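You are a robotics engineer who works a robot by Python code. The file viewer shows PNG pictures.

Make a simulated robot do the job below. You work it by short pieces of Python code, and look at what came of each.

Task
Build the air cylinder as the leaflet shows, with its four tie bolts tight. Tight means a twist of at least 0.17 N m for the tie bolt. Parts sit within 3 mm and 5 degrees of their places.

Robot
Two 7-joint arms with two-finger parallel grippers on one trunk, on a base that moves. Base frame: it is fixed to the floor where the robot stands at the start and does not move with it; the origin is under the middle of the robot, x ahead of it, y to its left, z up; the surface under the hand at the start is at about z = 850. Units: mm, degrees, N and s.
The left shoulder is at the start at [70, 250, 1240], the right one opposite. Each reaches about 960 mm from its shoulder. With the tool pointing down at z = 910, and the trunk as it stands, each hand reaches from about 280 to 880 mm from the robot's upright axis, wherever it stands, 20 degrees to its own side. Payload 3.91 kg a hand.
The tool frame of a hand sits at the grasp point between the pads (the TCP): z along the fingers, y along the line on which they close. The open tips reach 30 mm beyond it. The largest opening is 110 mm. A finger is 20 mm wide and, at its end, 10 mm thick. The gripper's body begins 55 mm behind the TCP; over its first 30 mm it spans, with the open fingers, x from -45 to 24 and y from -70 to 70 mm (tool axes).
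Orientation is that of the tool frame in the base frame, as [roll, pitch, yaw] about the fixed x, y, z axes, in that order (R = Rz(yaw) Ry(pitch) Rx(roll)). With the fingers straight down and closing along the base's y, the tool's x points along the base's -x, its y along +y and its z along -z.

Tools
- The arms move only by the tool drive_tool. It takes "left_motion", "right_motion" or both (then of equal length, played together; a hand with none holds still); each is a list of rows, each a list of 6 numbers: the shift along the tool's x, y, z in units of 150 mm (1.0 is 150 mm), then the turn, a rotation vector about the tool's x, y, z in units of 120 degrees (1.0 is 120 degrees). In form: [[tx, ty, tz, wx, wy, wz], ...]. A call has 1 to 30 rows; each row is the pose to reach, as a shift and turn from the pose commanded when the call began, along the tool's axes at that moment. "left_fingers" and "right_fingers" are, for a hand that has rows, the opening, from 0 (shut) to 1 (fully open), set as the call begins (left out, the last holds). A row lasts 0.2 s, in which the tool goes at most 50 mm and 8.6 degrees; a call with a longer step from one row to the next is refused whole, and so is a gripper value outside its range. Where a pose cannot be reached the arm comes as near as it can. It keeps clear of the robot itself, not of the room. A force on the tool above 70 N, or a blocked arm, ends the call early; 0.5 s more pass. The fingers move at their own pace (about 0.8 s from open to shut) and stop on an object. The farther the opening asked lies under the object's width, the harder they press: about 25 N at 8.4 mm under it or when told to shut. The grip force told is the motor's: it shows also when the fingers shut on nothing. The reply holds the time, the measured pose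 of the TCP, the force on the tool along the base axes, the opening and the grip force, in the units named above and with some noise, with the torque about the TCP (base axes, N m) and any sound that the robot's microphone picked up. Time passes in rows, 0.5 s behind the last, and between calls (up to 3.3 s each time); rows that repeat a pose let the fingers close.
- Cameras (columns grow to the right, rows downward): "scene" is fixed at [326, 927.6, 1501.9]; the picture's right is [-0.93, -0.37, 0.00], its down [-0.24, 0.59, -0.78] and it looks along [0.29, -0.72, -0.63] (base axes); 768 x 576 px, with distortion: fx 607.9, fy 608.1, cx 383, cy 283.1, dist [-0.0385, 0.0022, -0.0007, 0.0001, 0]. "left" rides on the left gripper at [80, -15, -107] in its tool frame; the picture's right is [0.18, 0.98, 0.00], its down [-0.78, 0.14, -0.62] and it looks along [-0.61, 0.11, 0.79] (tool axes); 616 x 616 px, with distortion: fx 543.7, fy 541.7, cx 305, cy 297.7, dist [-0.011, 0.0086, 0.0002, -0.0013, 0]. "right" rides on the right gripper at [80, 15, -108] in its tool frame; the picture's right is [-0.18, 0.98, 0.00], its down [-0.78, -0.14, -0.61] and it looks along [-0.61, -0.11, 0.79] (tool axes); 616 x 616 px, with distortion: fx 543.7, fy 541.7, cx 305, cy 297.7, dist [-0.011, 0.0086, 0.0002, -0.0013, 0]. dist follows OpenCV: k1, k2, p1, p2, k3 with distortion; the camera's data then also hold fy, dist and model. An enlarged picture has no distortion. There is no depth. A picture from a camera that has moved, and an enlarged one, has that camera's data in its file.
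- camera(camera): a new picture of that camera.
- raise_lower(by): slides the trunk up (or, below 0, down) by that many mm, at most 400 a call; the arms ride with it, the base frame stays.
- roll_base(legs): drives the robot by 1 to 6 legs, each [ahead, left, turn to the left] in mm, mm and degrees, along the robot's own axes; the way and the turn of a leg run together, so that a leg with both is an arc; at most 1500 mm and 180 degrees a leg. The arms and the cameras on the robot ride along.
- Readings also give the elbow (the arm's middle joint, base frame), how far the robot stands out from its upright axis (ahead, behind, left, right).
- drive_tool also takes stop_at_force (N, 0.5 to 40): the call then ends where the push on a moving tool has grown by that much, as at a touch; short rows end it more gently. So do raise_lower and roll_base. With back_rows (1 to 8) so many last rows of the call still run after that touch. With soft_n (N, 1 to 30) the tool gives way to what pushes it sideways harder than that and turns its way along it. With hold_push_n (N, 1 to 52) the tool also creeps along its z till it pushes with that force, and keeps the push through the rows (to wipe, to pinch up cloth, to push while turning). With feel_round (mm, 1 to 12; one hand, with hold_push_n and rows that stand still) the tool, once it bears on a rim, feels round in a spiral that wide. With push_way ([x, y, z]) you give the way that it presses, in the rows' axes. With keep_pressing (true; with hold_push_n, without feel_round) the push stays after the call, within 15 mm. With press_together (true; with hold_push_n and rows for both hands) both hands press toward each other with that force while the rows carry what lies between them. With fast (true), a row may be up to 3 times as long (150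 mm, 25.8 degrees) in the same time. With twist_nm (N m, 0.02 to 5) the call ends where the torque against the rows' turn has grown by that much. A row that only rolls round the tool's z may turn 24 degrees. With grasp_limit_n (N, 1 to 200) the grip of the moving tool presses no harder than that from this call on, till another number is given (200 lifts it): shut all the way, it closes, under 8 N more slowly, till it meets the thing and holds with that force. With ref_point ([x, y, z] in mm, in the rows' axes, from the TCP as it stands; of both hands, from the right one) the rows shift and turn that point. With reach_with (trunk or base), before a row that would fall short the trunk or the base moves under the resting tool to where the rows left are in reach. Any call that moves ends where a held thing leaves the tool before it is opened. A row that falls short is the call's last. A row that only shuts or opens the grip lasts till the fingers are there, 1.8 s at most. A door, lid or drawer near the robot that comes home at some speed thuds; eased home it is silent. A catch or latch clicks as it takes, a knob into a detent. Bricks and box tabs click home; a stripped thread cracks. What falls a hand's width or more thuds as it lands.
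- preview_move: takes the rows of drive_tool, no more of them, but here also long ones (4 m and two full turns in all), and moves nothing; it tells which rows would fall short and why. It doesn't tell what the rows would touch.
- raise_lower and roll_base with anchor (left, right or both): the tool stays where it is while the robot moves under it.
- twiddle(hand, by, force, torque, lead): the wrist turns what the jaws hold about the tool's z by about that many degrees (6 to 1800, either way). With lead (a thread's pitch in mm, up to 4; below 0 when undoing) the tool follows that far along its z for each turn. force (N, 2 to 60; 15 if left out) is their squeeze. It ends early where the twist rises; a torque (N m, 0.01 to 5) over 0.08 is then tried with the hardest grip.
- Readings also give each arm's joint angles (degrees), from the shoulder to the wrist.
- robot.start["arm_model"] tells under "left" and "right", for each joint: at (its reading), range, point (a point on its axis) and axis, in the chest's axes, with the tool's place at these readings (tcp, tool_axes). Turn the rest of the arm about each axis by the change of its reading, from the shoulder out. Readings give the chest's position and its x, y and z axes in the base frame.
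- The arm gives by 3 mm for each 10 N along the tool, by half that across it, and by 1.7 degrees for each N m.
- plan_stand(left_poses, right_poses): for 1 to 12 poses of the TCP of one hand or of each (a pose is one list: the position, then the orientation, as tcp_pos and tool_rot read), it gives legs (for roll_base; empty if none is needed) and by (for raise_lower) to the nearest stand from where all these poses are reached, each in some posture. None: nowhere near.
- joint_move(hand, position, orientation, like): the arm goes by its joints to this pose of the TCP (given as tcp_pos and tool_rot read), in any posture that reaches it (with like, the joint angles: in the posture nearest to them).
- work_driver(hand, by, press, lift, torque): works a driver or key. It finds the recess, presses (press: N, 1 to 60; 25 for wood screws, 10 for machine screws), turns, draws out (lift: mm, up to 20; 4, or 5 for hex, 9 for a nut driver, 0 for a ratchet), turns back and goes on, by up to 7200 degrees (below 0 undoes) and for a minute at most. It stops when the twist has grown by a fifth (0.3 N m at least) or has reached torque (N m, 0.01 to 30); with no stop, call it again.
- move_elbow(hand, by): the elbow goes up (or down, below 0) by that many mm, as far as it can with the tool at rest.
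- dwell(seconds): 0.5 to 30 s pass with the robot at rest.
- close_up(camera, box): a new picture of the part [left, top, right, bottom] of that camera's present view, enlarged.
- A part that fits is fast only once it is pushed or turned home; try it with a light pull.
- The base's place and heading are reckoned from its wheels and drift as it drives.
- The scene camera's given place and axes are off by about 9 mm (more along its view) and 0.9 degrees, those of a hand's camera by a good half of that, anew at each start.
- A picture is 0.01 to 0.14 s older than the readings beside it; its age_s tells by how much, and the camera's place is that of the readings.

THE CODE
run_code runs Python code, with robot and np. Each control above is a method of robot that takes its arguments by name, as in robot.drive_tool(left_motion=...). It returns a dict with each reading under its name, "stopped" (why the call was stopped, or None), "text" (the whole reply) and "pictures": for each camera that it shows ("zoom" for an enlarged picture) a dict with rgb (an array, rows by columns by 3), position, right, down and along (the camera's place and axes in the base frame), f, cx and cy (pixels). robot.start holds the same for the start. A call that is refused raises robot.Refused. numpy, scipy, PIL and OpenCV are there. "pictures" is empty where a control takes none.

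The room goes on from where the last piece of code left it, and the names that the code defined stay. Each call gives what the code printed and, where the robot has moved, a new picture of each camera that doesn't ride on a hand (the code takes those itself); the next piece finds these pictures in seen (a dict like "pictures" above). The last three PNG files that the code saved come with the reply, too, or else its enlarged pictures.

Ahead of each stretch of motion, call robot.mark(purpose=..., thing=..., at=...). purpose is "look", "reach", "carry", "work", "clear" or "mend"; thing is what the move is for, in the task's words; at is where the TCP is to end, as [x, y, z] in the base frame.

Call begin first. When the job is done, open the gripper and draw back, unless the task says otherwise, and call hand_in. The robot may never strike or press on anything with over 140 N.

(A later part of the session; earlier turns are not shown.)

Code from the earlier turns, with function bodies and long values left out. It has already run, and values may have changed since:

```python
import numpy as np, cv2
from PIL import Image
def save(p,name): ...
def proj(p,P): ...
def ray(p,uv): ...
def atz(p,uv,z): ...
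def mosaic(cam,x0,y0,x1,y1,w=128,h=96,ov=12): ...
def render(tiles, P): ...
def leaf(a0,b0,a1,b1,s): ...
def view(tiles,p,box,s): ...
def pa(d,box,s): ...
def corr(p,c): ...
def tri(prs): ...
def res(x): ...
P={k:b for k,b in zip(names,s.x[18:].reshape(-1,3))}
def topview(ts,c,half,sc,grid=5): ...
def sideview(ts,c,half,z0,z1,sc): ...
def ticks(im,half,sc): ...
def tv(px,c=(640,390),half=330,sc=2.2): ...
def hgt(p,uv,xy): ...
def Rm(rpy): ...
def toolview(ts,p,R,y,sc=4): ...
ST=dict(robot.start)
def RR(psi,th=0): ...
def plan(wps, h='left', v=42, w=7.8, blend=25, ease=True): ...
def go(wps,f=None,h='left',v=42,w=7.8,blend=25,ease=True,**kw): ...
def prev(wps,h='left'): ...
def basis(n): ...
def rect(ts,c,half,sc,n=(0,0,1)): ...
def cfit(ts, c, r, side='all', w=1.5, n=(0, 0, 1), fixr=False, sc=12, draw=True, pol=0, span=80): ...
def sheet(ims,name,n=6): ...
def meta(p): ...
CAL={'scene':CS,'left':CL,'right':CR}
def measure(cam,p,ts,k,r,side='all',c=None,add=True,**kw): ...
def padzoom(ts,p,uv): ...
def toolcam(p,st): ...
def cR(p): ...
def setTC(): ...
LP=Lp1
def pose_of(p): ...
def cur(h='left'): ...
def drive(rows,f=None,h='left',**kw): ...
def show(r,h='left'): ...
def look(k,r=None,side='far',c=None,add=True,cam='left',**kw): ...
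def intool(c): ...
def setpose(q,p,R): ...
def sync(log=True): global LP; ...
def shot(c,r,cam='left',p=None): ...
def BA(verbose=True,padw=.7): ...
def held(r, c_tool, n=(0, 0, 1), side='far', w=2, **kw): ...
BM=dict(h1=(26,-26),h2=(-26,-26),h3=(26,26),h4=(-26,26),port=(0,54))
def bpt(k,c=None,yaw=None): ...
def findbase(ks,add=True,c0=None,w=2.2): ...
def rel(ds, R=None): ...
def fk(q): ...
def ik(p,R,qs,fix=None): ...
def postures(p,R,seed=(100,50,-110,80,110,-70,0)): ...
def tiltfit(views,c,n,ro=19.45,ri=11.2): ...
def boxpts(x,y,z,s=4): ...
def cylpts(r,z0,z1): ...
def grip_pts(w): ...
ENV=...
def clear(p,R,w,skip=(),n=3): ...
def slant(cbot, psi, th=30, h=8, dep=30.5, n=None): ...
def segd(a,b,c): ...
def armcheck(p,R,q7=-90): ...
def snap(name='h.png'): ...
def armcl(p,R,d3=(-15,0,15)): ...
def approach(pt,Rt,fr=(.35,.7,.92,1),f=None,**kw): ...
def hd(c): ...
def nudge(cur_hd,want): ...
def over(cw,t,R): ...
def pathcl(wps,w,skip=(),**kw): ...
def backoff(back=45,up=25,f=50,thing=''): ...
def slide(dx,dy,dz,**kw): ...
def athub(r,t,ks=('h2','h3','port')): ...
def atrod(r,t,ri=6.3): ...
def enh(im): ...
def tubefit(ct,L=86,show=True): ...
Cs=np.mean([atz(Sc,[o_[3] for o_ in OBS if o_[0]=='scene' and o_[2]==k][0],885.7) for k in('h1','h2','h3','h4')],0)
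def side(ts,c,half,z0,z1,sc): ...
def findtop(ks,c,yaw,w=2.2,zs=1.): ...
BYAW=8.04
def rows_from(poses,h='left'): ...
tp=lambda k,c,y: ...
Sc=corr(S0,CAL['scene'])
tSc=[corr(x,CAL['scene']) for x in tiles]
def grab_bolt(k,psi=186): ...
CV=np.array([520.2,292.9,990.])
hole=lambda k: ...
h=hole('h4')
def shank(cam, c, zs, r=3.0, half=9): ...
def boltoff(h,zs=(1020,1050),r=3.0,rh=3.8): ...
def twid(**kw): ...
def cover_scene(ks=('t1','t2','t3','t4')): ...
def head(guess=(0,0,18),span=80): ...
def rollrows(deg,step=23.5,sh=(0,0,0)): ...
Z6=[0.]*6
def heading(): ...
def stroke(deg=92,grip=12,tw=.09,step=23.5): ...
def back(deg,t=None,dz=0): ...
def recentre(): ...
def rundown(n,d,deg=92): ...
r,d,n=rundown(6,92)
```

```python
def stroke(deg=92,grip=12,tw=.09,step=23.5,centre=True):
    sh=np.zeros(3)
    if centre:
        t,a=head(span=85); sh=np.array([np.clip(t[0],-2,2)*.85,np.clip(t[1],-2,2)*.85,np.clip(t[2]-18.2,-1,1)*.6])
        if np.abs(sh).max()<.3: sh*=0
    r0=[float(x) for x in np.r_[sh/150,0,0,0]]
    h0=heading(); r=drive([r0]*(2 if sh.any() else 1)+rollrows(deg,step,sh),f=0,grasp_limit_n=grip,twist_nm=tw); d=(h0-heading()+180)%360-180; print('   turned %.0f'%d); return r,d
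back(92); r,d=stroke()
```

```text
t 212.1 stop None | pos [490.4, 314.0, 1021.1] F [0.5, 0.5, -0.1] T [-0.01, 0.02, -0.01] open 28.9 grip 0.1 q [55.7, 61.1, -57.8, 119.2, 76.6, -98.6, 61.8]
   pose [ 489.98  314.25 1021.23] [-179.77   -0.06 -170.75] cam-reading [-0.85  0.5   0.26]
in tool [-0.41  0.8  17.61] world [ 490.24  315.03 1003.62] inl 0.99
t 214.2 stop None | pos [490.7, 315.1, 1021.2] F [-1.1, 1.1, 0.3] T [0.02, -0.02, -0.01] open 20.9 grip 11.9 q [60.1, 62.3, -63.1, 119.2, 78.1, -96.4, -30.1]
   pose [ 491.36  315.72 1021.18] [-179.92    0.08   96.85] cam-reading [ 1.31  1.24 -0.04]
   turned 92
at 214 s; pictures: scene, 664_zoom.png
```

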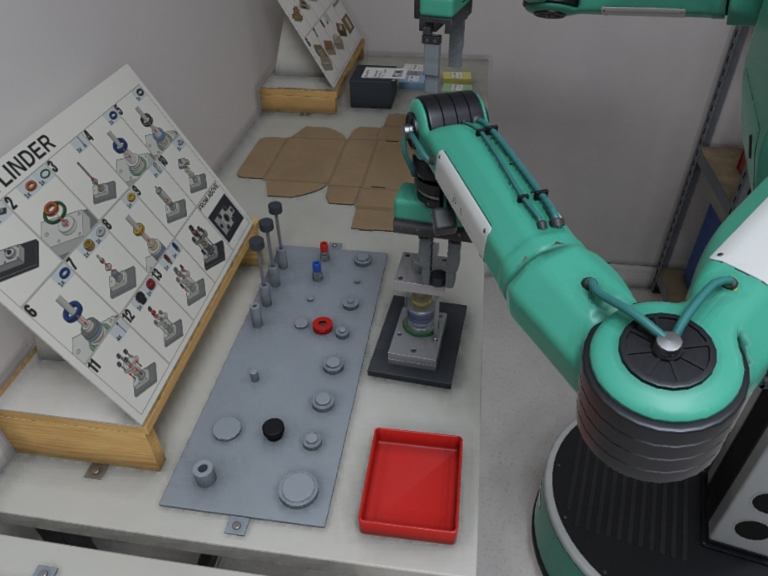

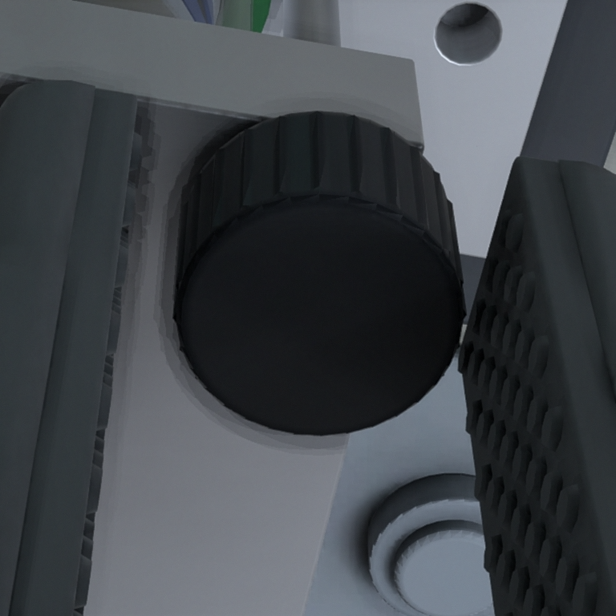

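```python
old=np.array(Image.open('c.png')); z=shot(bpt('h4'),15,'scene')[0]; new=np.array(z['rgb'])
cr_=lambda im:cv2.resize(im[255:315,365:415],None,fx=10,fy=10,interpolation=cv2.INTER_CUBIC)
Image.fromarray(np.hstack([cr_(old),cr_(new)])).save('d.png')
ts=[corr(x,CAL['scene']) for x in shot(h+[0,0,5],25,'scene')]; dd=(h-ts[0]['position'])*[1,1,0]; dd/=np.linalg.norm(dd)
Image.fromarray(np.clip(side(ts,h-11*dd,25,975,1025,16)*1.6,0,255).astype(np.uint8)).save('e.png'); TH_old=new
```

```text
at 214 s; pictures: d.png, e.png
```

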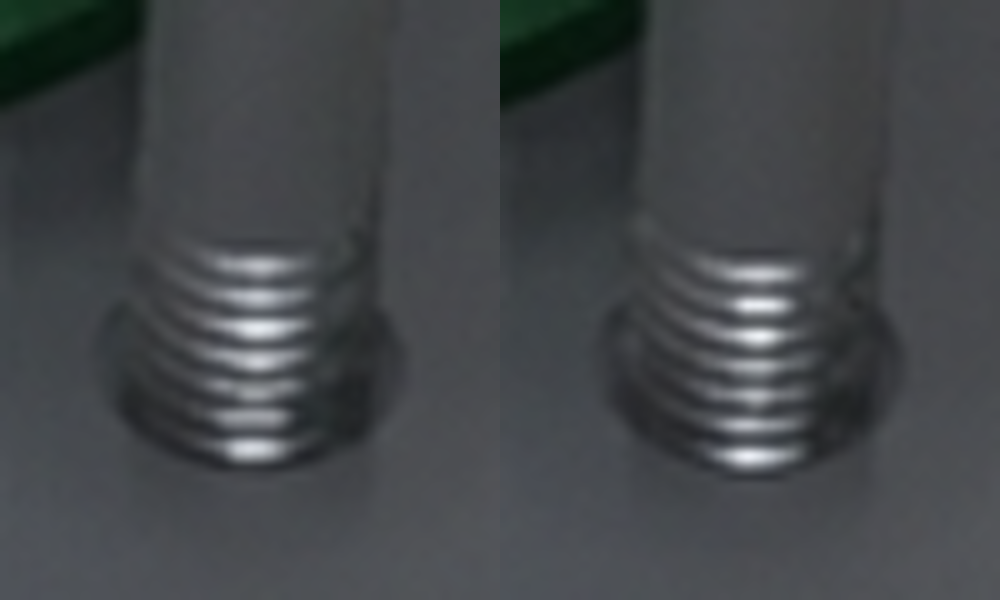

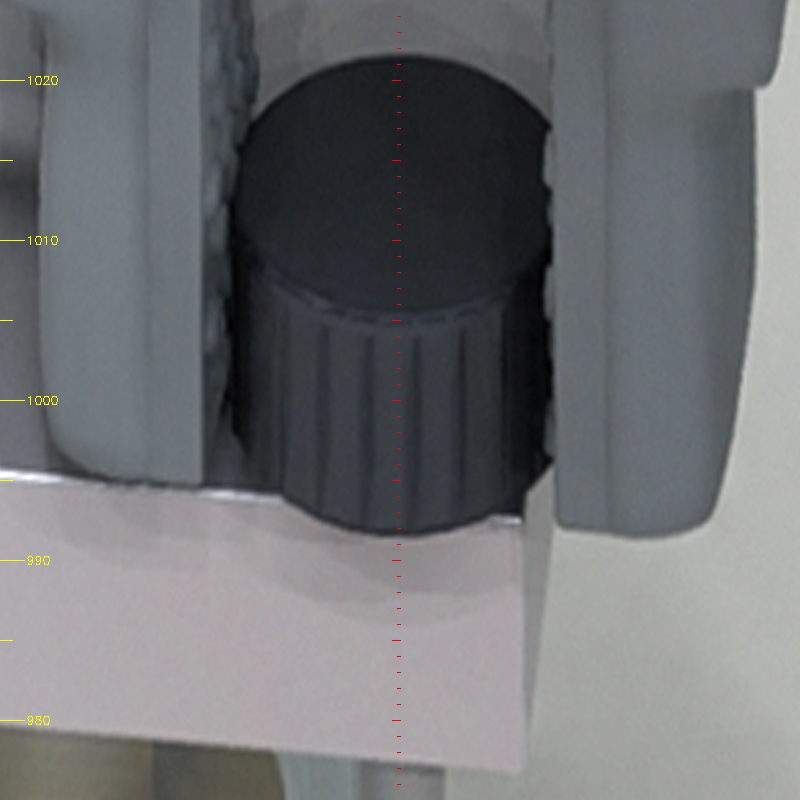

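```python
def rundown(n,d,deg=92,**kw):
    for i in range(n):
        if d: back(d)
        r,d=stroke(deg,**kw); d=deg if not r['stopped'] else d
        if r['stopped'] or abs(r['left_torque'][2])>.1: return r,d,i+1
    return r,d,n
r,d=rundown(5,92)[:2]
new=np.array(shot(bpt('h4'),15,'scene')[0]['rgb']); Image.fromarray(np.hstack([cr_(TH_old),cr_(new)])).save('d.png')
```

```text
t 215.7 stop None | pos [490.9, 315.5, 1022.6] F [0.3, -0.5, 0.5] T [-0.02, 0.0, -0.01] open 29.0 grip 0.0 q [56.5, 61.1, -58.1, 119.2, 77.0, -99.1, 62.0]
   pose [ 490.15  315.86 1022.57] [ 179.81   -0.15 -170.75] cam-reading [-1.49  0.72 -0.06]
in tool [ 0.11  0.29 19.22] world [ 489.94  316.18 1003.36] inl 0.96
t 217.7 stop None | pos [490.7, 315.7, 1022.3] F [-0.2, 2.4, 0.9] T [0.03, 0.02, 0.0] open 21.0 grip 11.8 q [59.7, 62.2, -62.8, 119.3, 77.8, -96.5, -29.7]
   pose [ 490.84  316.28 1022.14] [180.    -0.08  97.19] cam-reading [ 0.27  1.16 -0.31]
   turned 92
t 219.4 stop None | pos [490.9, 315.4, 1022.1] F [-0.3, 1.2, 0.4] T [0.03, 0.04, -0.05] open 28.5 grip 0.2 q [55.7, 61.2, -57.7, 119.2, 76.8, -98.6, 61.7]
   pose [ 490.8   315.31 1021.83] [-179.74   -0.14 -170.65] cam-reading [-0.19 -0.19 -0.54]
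in tool [-0.03  0.09 17.83] world [ 490.78  315.31 1004.  ] inl 0.99
t 221.4 stop None | pos [490.6, 315.6, 1022.7] F [0.2, 2.4, 1.1] T [0.04, -0.01, 0.03] open 20.7 grip 11.6 q [59.9, 62.3, -62.8, 119.5, 77.7, -96.6, -29.7]
   pose [ 489.74  315.51 1022.27] [179.86  -0.16  97.03] cam-reading [-1.71 -0.18 -0.85]
   turned 92
t 222.9 stop None | pos [490.8, 315.3, 1022.7] F [-0.2, 0.1, -0.4] T [-0.01, 0.05, 0.0] open 28.5 grip 0.1 q [55.5, 61.1, -57.4, 119.4, 76.3, -98.9, 62.0]
   pose [ 490.54  315.15 1022.4 ] [ 179.92    0.15 -170.58] cam-reading [-0.51 -0.31 -0.6 ]
in tool [-0.01  0.07 18.47] world [ 490.59  315.25 1003.93] inl 0.97
t 224.7 stop None | pos [490.7, 315.6, 1022.2] F [-1.1, 2.5, 0.3] T [0.07, 0.02, 0.01] open 20.6 grip 11.5 q [59.3, 62.0, -62.3, 119.2, 77.6, -96.8, -30.1]
   pose [ 489.97  316.2  1021.77] [-179.81   -0.18   97.  ] cam-reading [-1.46  1.2  -0.87]
   turned 92
t 226.4 stop None | pos [490.7, 313.8, 1020.6] F [0.2, 0.4, -0.2] T [0.02, -0.03, 0.0] open 29.0 grip 0.1 q [55.0, 60.9, -57.0, 119.2, 76.4, -99.3, 61.7]
   pose [ 490.78  314.32 1021.23] [ 179.95   -0.23 -170.81] cam-reading [0.15 1.03 1.27]
in tool [-0.38  0.2  19.13] world [ 491.04  314.58 1002.11] inl 0.96
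t 228.5 stop None | pos [491.1, 315.6, 1021.7] F [2.6, -0.9, 0.8] T [0.05, -0.06, 0.01] open 21.1 grip 11.8 q [59.2, 62.2, -62.0, 119.3, 77.9, -96.8, -29.8]
   pose [ 490.78  315.34 1021.9 ] [-179.91    0.06   97.18] cam-reading [-0.64 -0.52  0.39]
   turned 92
t 230.2 stop None | pos [491.6, 315.6, 1021.9] F [-0.1, 0.1, -0.5] T [0.01, 0.0, -0.04] open 29.2 grip 0.0 q [56.0, 61.2, -58.2, 119.2, 76.6, -98.6, 62.0]
   pose [ 491.22  315.55 1022.14] [-180.     -0.07 -170.5 ] cam-reading [-0.76 -0.1   0.48]
in tool [ 0.48 -0.18 19.07] world [ 490.75  315.29 1003.07] inl 0.96
t 232.2 stop None | pos [491.0, 315.2, 1021.2] F [0.4, 2.9, 2.2] T [0.07, -0.05, 0.03] open 21.1 grip 11.6 q [58.7, 62.0, -61.8, 119.4, 77.2, -96.9, -29.6]
   pose [ 490.68  315.03 1020.6 ] [179.87  -0.14  97.26] cam-reading [-0.63 -0.34 -1.2 ]
   turned 92
at 232 s; pictures: scene, d.png
```

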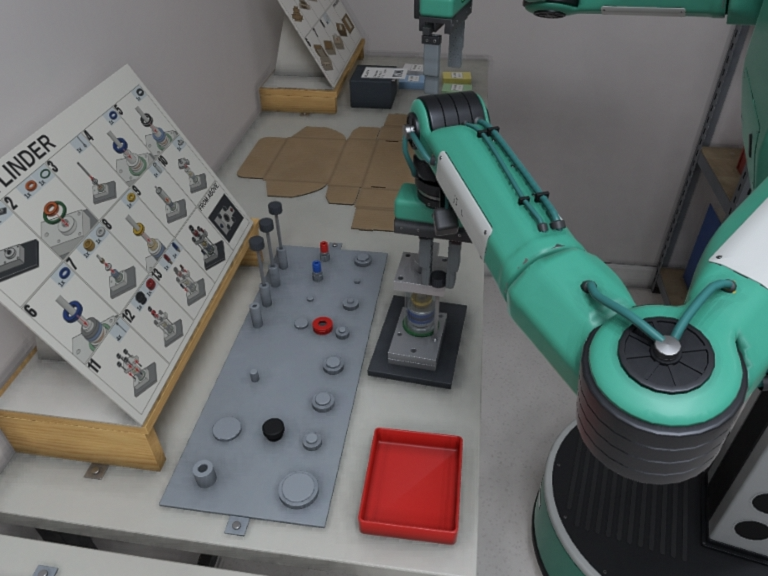

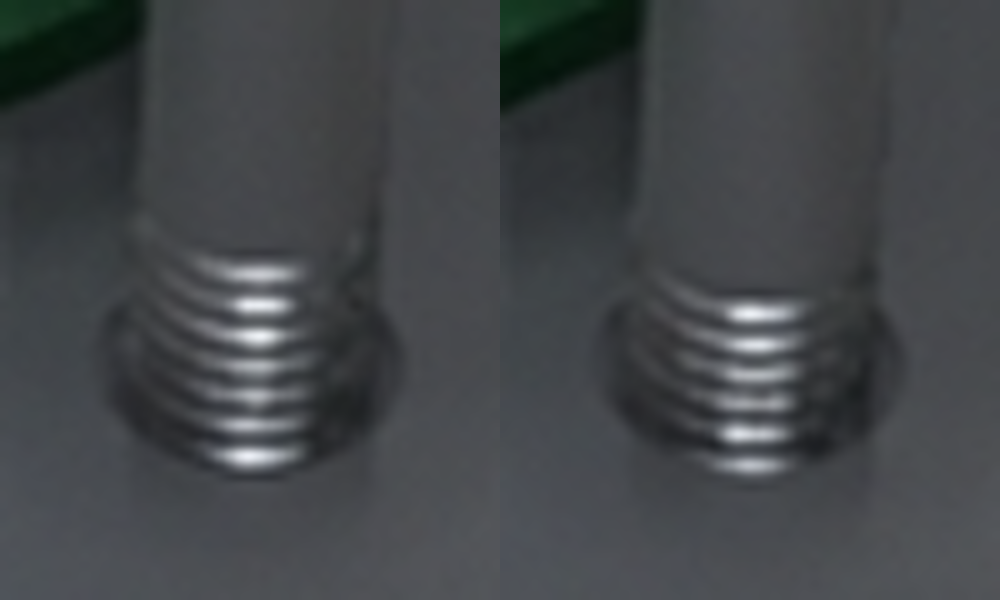

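```python
ts=[corr(x,CAL['scene']) for x in shot(h+[0,0,5],25,'scene')]
new=np.clip(side(ts,h-11*dd,25,975,1025,16)*1.6,0,255).astype(np.uint8); Image.fromarray(np.hstack([np.array(Image.open('e.png')),new])).save('d.png')
pts=cover_scene(('t2','t3','t4'))
```

```text
scene t2 [541.19 322.43 990.  ] r 3.72 inl 1.00
scene t3 [497.88 263.09 990.  ] r 3.71 inl 0.93
scene t4 [549.35 270.79 990.  ] r 3.72 inl 0.99
at 232 s; pictures: d.png
```

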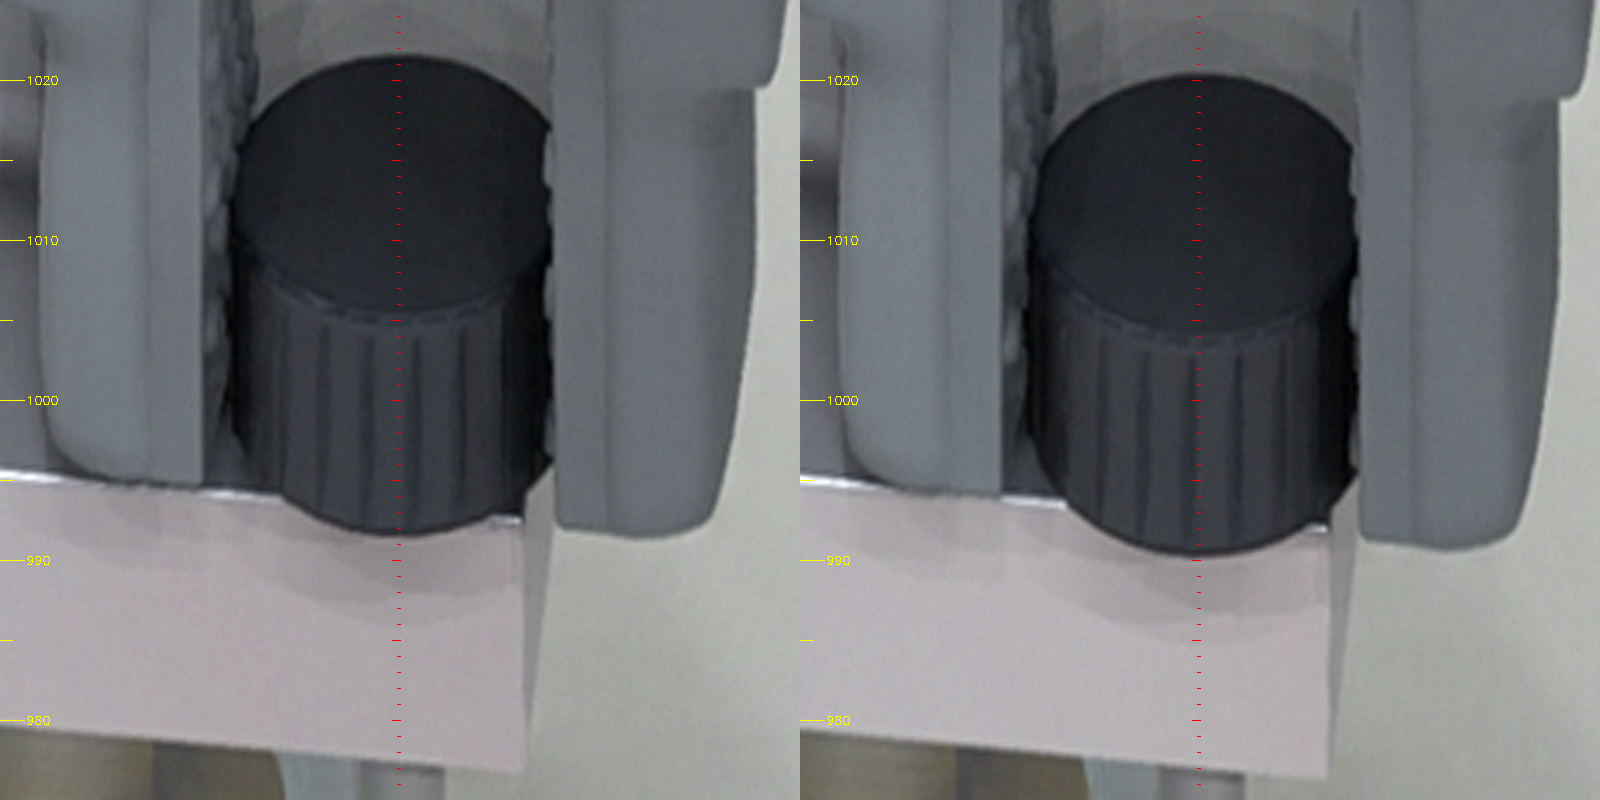

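```python
def leave(thing,up=55,f=30):
    p,R=cur(); robot.mark(purpose='clear',thing=thing,at=list(p+[0,0,up])); drive(rel([[0,0,0],[0,0,14],[0,0,up*.7],[0,0,up]]),f=f)
def reach_bolt(k,thing,psi=186):
    p,R=cur(); b=P[k]; hm=(heading()+psi)/2
    wps=[(p+[20,0,10],RR(heading()+(psi-heading())*.12)),((p+b)/2*[1,1,0]+[0,0,1085],RR(hm)),(b+[-8,0,66],RR(psi)),(b+[0,0,48],RR(psi))]
    if pathcl(wps,36)<3: return None
    robot.mark(purpose='reach',thing=thing,at=list(b+[0,0,18])); go(wps,f=36)
    q=corr(LP,CAL['left']); a,c1=look(k,11,'far',w=2.5,add=False,span=88); a2,c2=look(k,11,'far',w=2.5,add=False,span=88,cam='scene') if False else (None,cfit(tSc,P[k],11,'far',w=1.5,span=88)[0])
    ch=tri([(q,proj(q,c1)),(Sc,proj(Sc,c2))]); print(k,'head',ch); P[k]=np.r_[atz(q,proj(q,c1),980.9)]; print(P[k],ST['left_elbow']); return a
P['b2']=np.array([789.3,253.1,980.9]); P['b1']=np.array([800.8,204.5,980.9]); ENV['h4']=(h[:2],11,1005)
leave('tie bolt 1')
a=reach_bolt('b3','tie bolt 2'); snap()
```

```text
t 233.7 stop None | pos [489.5, 315.0, 1076.2] F [-0.2, -0.1, 0.0] T [0.0, 0.02, 0.0] open 29.7 grip 0.1 q [64.6, 62.2, -59.9, 120.3, 83.1, -102.0, -28.5]
   pose [ 489.83  315.51 1076.25] [179.85  -0.06  97.23] cam-reading [0.66 1.02 0.11]
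room [(14.3, 'rod', 0), (17.3, 'rod', 1)] of 28
t 236.8 stop None | pos [778.3, 301.7, 1027.1] F [-0.6, 0.4, 0.1] T [0.02, 0.01, 0.0] open 36.1 grip 0.0 q [73.7, 27.0, -61.0, 53.5, 65.5, -97.7, 27.0]
   pose [ 777.44  301.5  1027.81] [-179.73   -0.21 -174.22] cam-reading [-1.72 -0.4   1.42]
left b3 [778.13 302.02 980.83] r 11.06 inl 0.95
b3 head [778.07 302.   981.09]
[778.09 302.01 980.9 ] [421.9, 415.2, 1178.8]
at 237 s; pictures: scene, h.png
```

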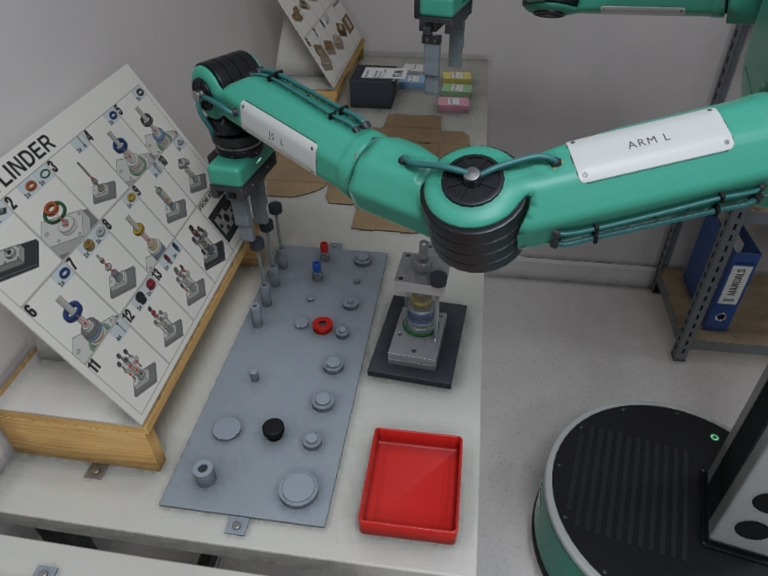

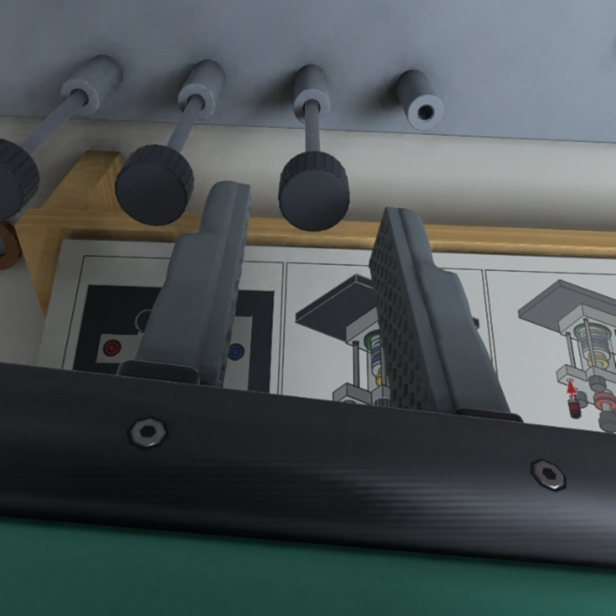

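```python
def fetch_bolt(k,thing,h,psi,via=None):
    t=grab_bolt(k)
    if np.abs(t-[0,0,18]).max()>3: return None
    p,R=cur(); drive(rel([R@[t[0]*.8,t[1]*.8,0]]*3),f=0,grasp_limit_n=25)
    p,R=cur(); ENV[k]=(P[k][:2],8,894); Rp=RR(psi); via=(p[:2]*.15+h[:2]*.85) if via is None else via
    robot.mark(purpose='carry',thing=thing,at=[h[0],h[1],1025])
    mid=p[:2]*.65+np.array(via)*.35
    go([(p+[0,0,62],RR(186)),(np.r_[mid,1155],RR(186+(psi-186)*.5)),(np.r_[via,1168],RR(186+(psi-186)*.92)),(h+[0,0,164],Rp),(h+[0,0,155],Rp)],blend=14)
    return t
h=np.array([549.35,270.9,990.])
t=fetch_bolt('b3','tie bolt 2',h,187); snap()
X=boltoff(h,(1022,1050,1075),r=2.85)
```

```text
t 238.0 stop None | pos [778.0, 303.2, 998.2] F [0.7, 0.6, 0.1] T [-0.03, 0.0, -0.01] open 36.1 grip 0.1 q [71.8, 26.5, -61.3, 52.5, 64.1, -95.2, 26.9]
   pose [778.23 302.62 998.61] [ 179.63    0.19 -173.67] cam-reading [ 0.45 -1.16  0.83]
in tool [ 0.63 -0.23 17.7 ] world [777.67 302.44 980.92] inl 0.96
head [ 0.63 -0.23 17.7 ]
t 238.9 stop None | pos [777.7, 302.7, 998.5] F [0.4, -0.5, 1.4] T [-0.01, -0.05, -0.03] open 20.6 grip 25.5 q [71.7, 26.5, -61.2, 52.6, 64.2, -95.2, 27.0]
   pose [777.9  302.07 998.91] [ 179.73    0.19 -173.67] cam-reading [ 0.41 -1.26  0.83]
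t 241.4 stop None | pos [549.9, 269.7, 1144.6] F [0.0, -0.8, -1.2] T [-0.01, 0.0, 0.0] open 20.6 grip 25.2 q [80.7, 51.8, -67.9, 109.1, 89.1, -105.6, 63.1]
   pose [ 550.25  270.06 1145.  ] [-179.92   -0.07 -173.  ] cam-reading [0.7  0.72 0.8 ]
left hole [548.23 271.96 990.  ] r 3.89 inl 0.84
left [ 0.35 -0.94] [2.88 2.85 2.8 ]
scene hole [549.33 270.9  990.  ] r 3.71 inl 1.00
scene [-0.95 -0.33] [-0.43 -0.62 -0.63]
shank minus hole at (1022, 1050, 1075) [[ 1.35 -2.57]
 [ 1.51 -2.48]
 [ 1.51 -2.42]]
at 241 s; pictures: scene, h.png, a.png
```

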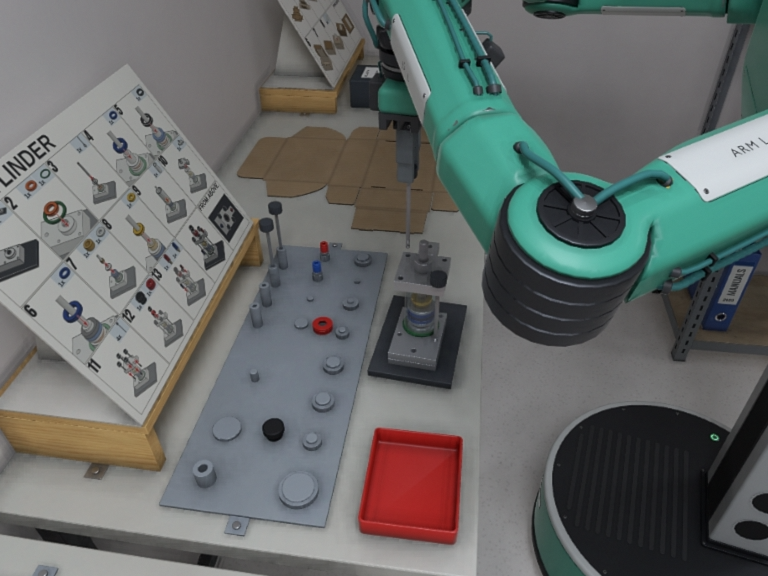

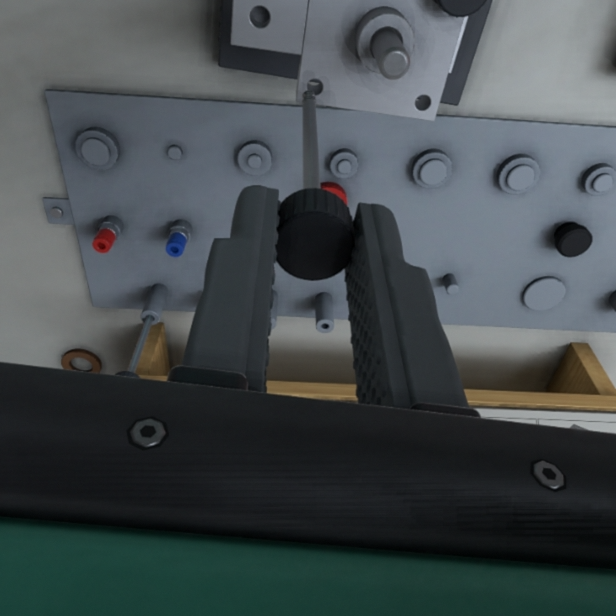

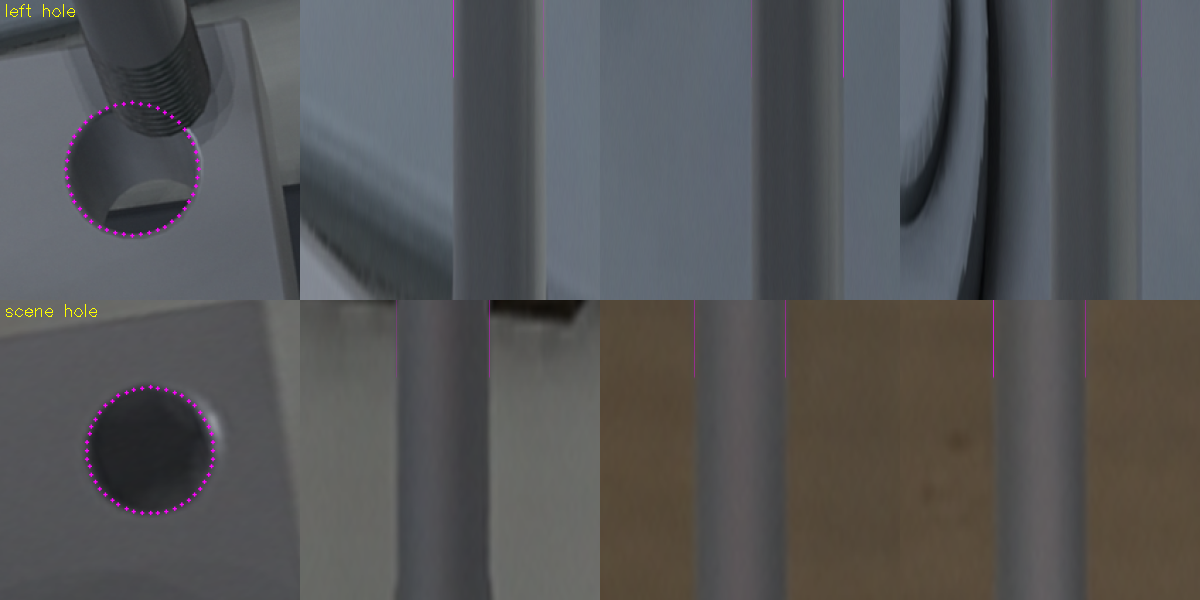

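```python
def feed(dx,dy):
    p,R=cur(); D=p[2]-1022.5
    r=drive(rel([[dx,dy,-z] for z in (1,4,8,14,24,55,85,104,110,114,117,120,D)]),stop_at_force=4)
    p,R=cur(); print('tip',p[2]-17.7-127.4,'head underside',p[2]-17.7-14); return r
r=feed(-1.3,2.4); snap(); save(shot(h+[0,0,-45],75,'scene')[0],'c.png')
```

```text
t 247.2 stop stopped in row 12 (left hand): the force on the tool changed by as much as was asked; the commanded pose now lies on the row's line, as far along as the tool got | pos [549.6, 274.2, 1030.6] F [-0.1, -2.2, 0.5] T [-0.11, -0.01, 0.01] open 20.5 grip 24.7 q [73.6, 53.9, -76.4, 109.6, 81.0, -93.1, 61.2]
   > stopped in row 12 (left hand): the force on the tool changed by as much as was asked; the commanded pose now lies on the row's line, as far along as the tool got
   pose [ 549.15  274.59 1030.27] [-179.65   -0.02 -173.  ] cam-reading [-0.89  0.79 -0.67]
tip 885.166366354921 head underside 998.566366354921
at 247 s; pictures: scene, h.png, c.png
```

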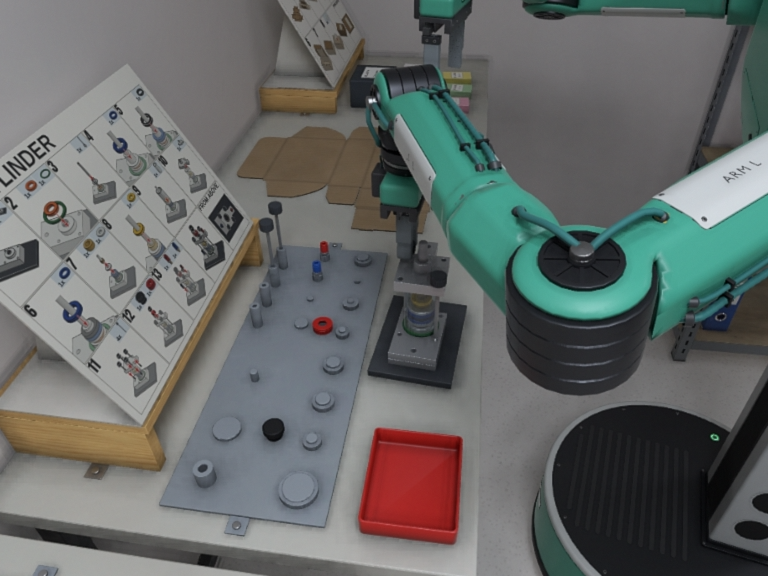

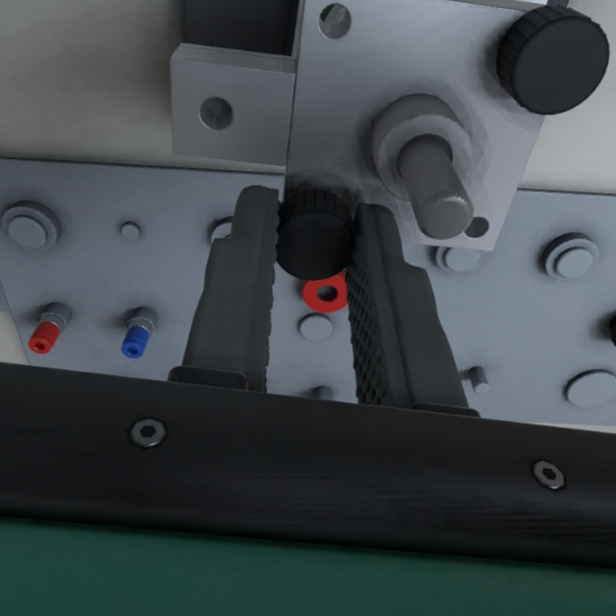

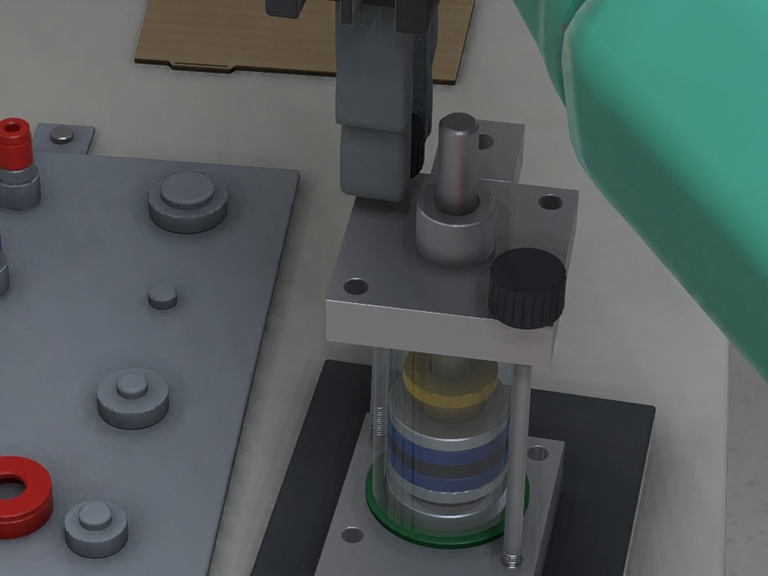

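```python
pts=cover_scene(('t2','t3')); ct,yt,ims=findtop(['t2','t3','tport'],CV,188.8,w=2); print('cover hole',tp('t4',ct,yt)); t,a=head(span=60)
ts=[corr(x,CAL['scene']) for x in shot(bpt('h1')+[0,0,15],25,'scene')]
hb=Cs+Rm([0,0,BYAW])@[26,-26,0]; print(hb); im=sideview(ts,hb,15,875,930,16); cv2.line(im,(240,0),(240,900),(255,0,255),1); Image.fromarray(np.clip(im*1.6,0,255).astype(np.uint8)).save('a.png')
```

```text
scene t2 [540.91 324.   990.  ] r 3.73 inl 1.00
scene t3 [498.95 263.39 990.  ] r 3.75 inl 0.98
left t2 [540.52 324.51 990.  ] r 3.87 inl 0.81
left t3 [498.59 264.1  990.  ] r 4.00 inl 0.85
left tport [529.44 240.96 990.  ] r 4.50 inl 0.91
cover seen at [519.5  294.19 990.38 190.32] res [ 0.19  0.3  -0.5   0.08  0.39 -0.35  0.06] in tool [27.03 23.3  39.75]
cover hole [549.73 273.26 990.38]
in tool [-0.2  -0.07 18.9 ] world [ 549.37  274.43 1011.36] inl 1.00
[549.31 270.95 885.7 ]
at 247 s; pictures: a.png
```

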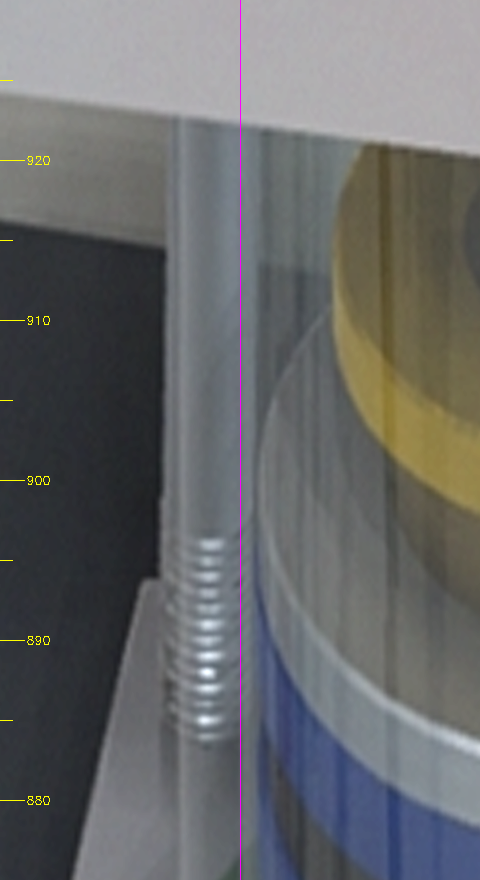

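```python
dx,dy=-1.1,-2.7
robot.mark(purpose='mend',thing='tie bolt 2',at=[548.3,271.7,1025])
drive(rel([[dx*.4,dy*.4,1.5],[dx,dy,1.8],[dx,dy,1],[dx,dy,-1],[dx,dy,-3],[dx,dy,-5],[dx,dy,-6.5],[dx,dy,-8]]),stop_at_force=4)
p,R=cur(); print('tip',p[2]-17.7-127.4)
pts=cover_scene(('t2','t3')); t,a=head(span=60)
ts=[corr(x,CAL['scene']) for x in shot(bpt('h1')+[0,0,15],25,'scene')]
im=sideview(ts,hb,15,875,930,16); cv2.line(im,(240,0),(240,900),(255,0,255),1); Image.fromarray(np.clip(im*1.6,0,255).astype(np.uint8)).save('a.png')
```

```text
t 249.3 stop stopped in row 8 (left hand): the force on the tool changed by as much as was asked; the commanded pose now lies on the row's line, as far along as the tool got | pos [548.3, 271.0, 1024.4] F [4.6, 0.4, -1.2] T [-0.05, -0.03, -0.1] open 20.4 grip 24.9 q [73.1, 53.6, -76.6, 109.9, 80.1, -92.8, 61.9]
   > stopped in row 8 (left hand): the force on the tool changed by as much as was asked; the commanded pose now lies on the row's line, as far along as the tool got
   pose [ 549.5   271.26 1023.91] [-179.94    0.19 -173.06] cam-reading [ 2.39  0.53 -0.99]
tip 878.8057359830798
scene t2 [541.72 322.2  990.  ] r 3.72 inl 1.00
scene t3 [497.04 263.69 990.  ] r 3.74 inl 1.00
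in tool [-0.41 -0.16 18.28] world [ 549.98  271.14 1005.63] inl 0.97
at 249 s; pictures: scene, a.png
```

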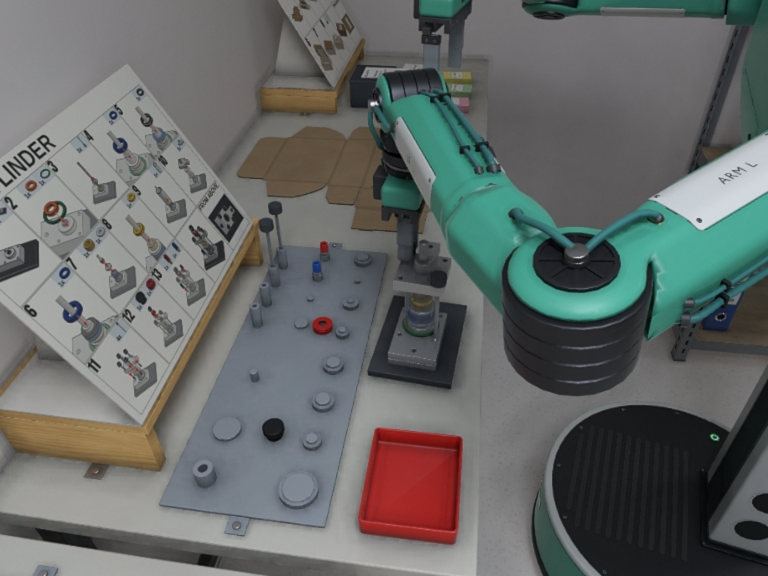

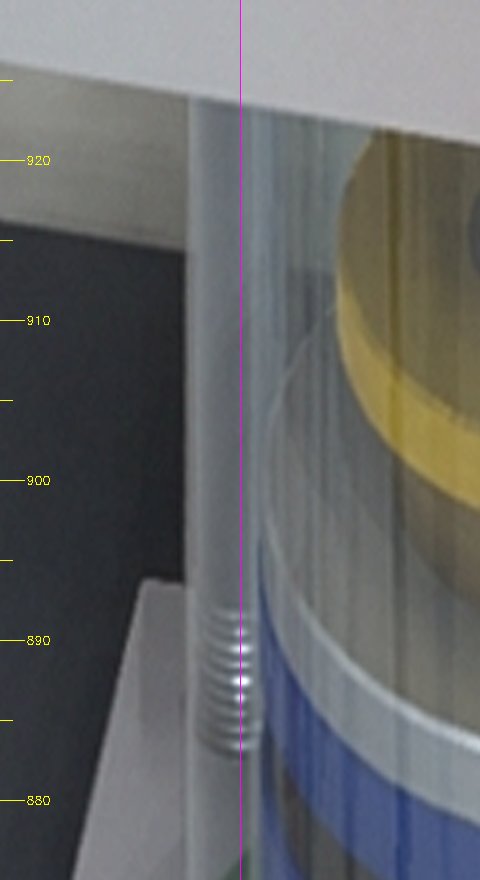

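```python
def thr(k,name=None):
    hb=Cs+Rm([0,0,BYAW])@np.r_[BM[k],0]; ts=[corr(x,CAL['scene']) for x in shot(hb+[0,0,5],15,'scene')]
    return np.clip(sideview(ts,hb,8,878,902,24)*1.6,0,255).astype(np.uint8)
p,R=cur(); robot.mark(purpose='work',thing='tie bolt 2',at=list(p)); i0=thr('h1')
sh=R.T@np.array([.6,0,-.4]); drive([[float(x) for x in np.r_[sh/150,0,0,0]]]+rollrows(92,23.5,sh),f=0,grasp_limit_n=12,twist_nm=.12); i1=thr('h1')
r,d,n=rundown(3,92); i2=thr('h1'); Image.fromarray(np.hstack([i0,i1,i2])).save('a.png')
```

```text
t 250.6 stop None | pos [548.5, 271.5, 1024.2] F [4.2, 3.4, -2.6] T [0.01, -0.01, 0.02] open 20.9 grip 13.0 q [76.2, 53.9, -80.3, 109.7, 81.7, -91.2, -29.8]
   pose [ 548.73  271.33 1024.4 ] [-179.92    0.01   95.15] cam-reading [ 0.46 -0.34  0.39]
t 253.2 stop None | pos [548.7, 269.7, 1023.3] F [-0.3, 0.3, 0.4] T [-0.01, 0.02, -0.02] open 28.8 grip 0.0 q [73.5, 53.5, -76.8, 109.5, 80.8, -93.2, 61.8]
   pose [ 548.45  270.49 1023.68] [ 179.97   -0.31 -172.88] cam-reading [-0.49  1.58  0.75]
in tool [-1.1  -0.18 17.43] world [ 549.48  270.45 1006.24] inl 0.99
t 254.8 stop None | pos [549.8, 270.5, 1023.7] F [-0.1, 2.7, 0.0] T [0.03, -0.05, 0.0] open 21.0 grip 12.2 q [76.8, 53.8, -80.7, 109.6, 81.9, -91.4, -29.9]
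   pose [ 549.83  270.71 1024.73] [-179.91   -0.2    94.96] cam-reading [0.05 0.42 2.07]
   turned 92
t 256.4 stop None | pos [549.7, 270.8, 1024.1] F [-0.1, -0.3, 0.2] T [0.01, 0.03, 0.01] open 28.8 grip 0.1 q [73.0, 53.5, -76.0, 109.5, 80.6, -93.4, 61.5]
   pose [ 549.36  271.05 1024.41] [-179.75   -0.12 -173.02] cam-reading [-0.68  0.5   0.62]
in tool [-0.08 -0.45 18.75] world [ 549.46  270.53 1005.67] inl 0.99
t 258.5 stop None | pos [549.7, 271.0, 1023.7] F [2.4, 2.3, 0.7] T [0.05, -0.04, 0.03] open 20.8 grip 11.6 q [76.5, 53.8, -80.1, 109.6, 82.0, -91.7, -30.1]
   pose [ 549.52  271.8  1024.07] [-179.8    -0.01   94.84] cam-reading [-0.35  1.6   0.73]
   turned 92
t 260.2 stop None | pos [547.8, 270.1, 1024.4] F [-0.1, -1.1, 0.4] T [-0.01, -0.02, -0.02] open 28.8 grip 0.0 q [73.4, 53.3, -75.6, 110.0, 80.7, -94.1, 62.0]
   pose [ 547.7   270.38 1024.6 ] [ 180.      0.07 -173.06] cam-reading [-0.19  0.55  0.4 ]
in tool [-1.32  0.89 19.28] world [ 548.93  271.42 1005.32] inl 0.96
t 261.8 stop None | pos [550.3, 270.5, 1023.3] F [0.4, -0.6, 0.3] T [0.0, 0.01, 0.0] open 20.8 grip 12.0 q [76.2, 53.7, -79.9, 109.3, 82.1, -91.9, -30.4]
   pose [ 549.95  270.93 1024.09] [-179.61   -0.09   94.83] cam-reading [-0.7   0.86  1.58]
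   turned 92
at 262 s; pictures: scene, a.png
```

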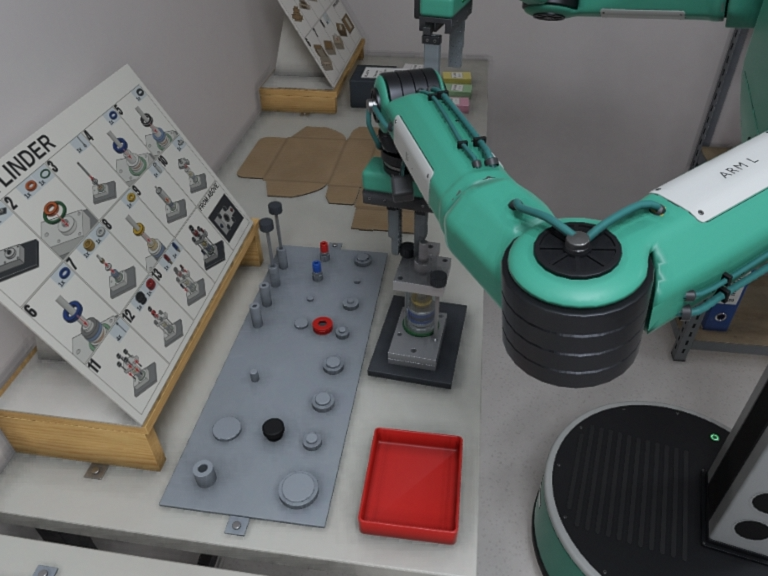

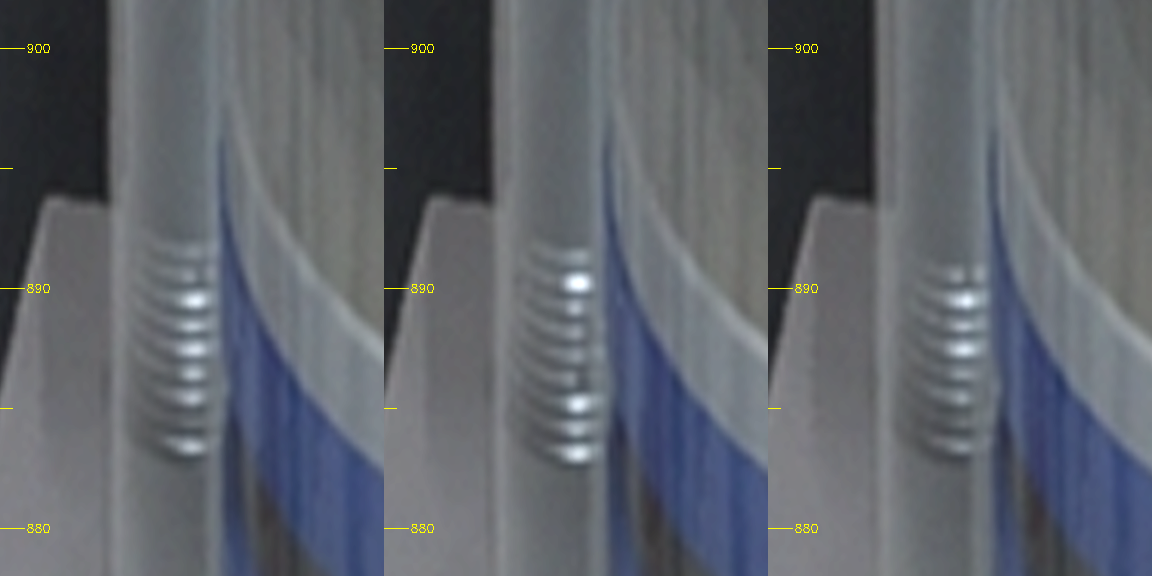

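```python
import io, contextlib
def quiet(f,*a,**k):
    s=io.StringIO()
    with contextlib.redirect_stdout(s): out=f(*a,**k)
    for l in s.getvalue().split('\n'):
        if ('grip 0.' not in l and l.startswith('t ')) or '>' in l or 'turned' in l: print(l[:190].split(' q [')[0])
    return out
r,d,n=quiet(rundown,11,92); print(n,d); Image.fromarray(np.hstack([thr('h1'),thr('h4')])).save('a.png')
```

```text
t 265.2 stop None | pos [549.7, 271.4, 1022.9] F [2.3, 1.3, 0.5] T [0.06, -0.07, 0.03] open 21.0 grip 11.8
   turned 92
t 268.9 stop None | pos [549.3, 271.2, 1023.3] F [1.4, -0.5, 0.6] T [0.01, -0.03, -0.02] open 20.5 grip 11.8
   turned 92
t 272.3 stop None | pos [549.5, 266.7, 1023.2] F [-3.1, -9.1, 0.4] T [-0.22, 0.07, 0.03] open 20.7 grip 11.8
   turned 92
t 276.2 stop None | pos [550.0, 271.4, 1023.3] F [-1.8, 2.0, -0.4] T [0.08, -0.02, 0.03] open 20.7 grip 12.7
   turned 92
t 279.4 stop None | pos [550.8, 271.7, 1023.1] F [-2.1, 1.1, 0.0] T [0.06, -0.01, -0.02] open 20.8 grip 11.9
   turned 92
t 283.4 stop None | pos [549.0, 273.7, 1023.2] F [1.9, -0.5, 0.9] T [0.06, -0.09, 0.0] open 20.8 grip 11.9
   turned 92
t 286.6 stop None | pos [549.6, 270.7, 1021.7] F [-3.3, 0.4, 0.4] T [0.04, -0.01, -0.01] open 20.8 grip 12.5
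   turned 92
t 290.4 stop None | pos [548.9, 272.0, 1022.8] F [1.6, 1.9, 0.7] T [0.05, -0.02, 0.01] open 20.5 grip 11.6
   turned 92
t 293.6 stop None | pos [550.8, 270.6, 1021.3] F [-3.4, -2.7, 0.4] T [-0.02, 0.04, 0.03] open 21.0 grip 11.4
   turned 92
t 298.6 stop None | pos [550.6, 270.5, 1021.2] F [-4.7, -9.3, -0.7] T [-0.22, 0.09, 0.01] open 20.7 grip 12.7
   turned 92
t 302.9 stop None | pos [550.2, 271.0, 1020.7] F [3.4, -0.5, 0.9] T [0.01, 0.0, 0.04] open 20.5 grip 11.5
   turned 92
11 92
at 303 s; pictures: scene, a.png
```

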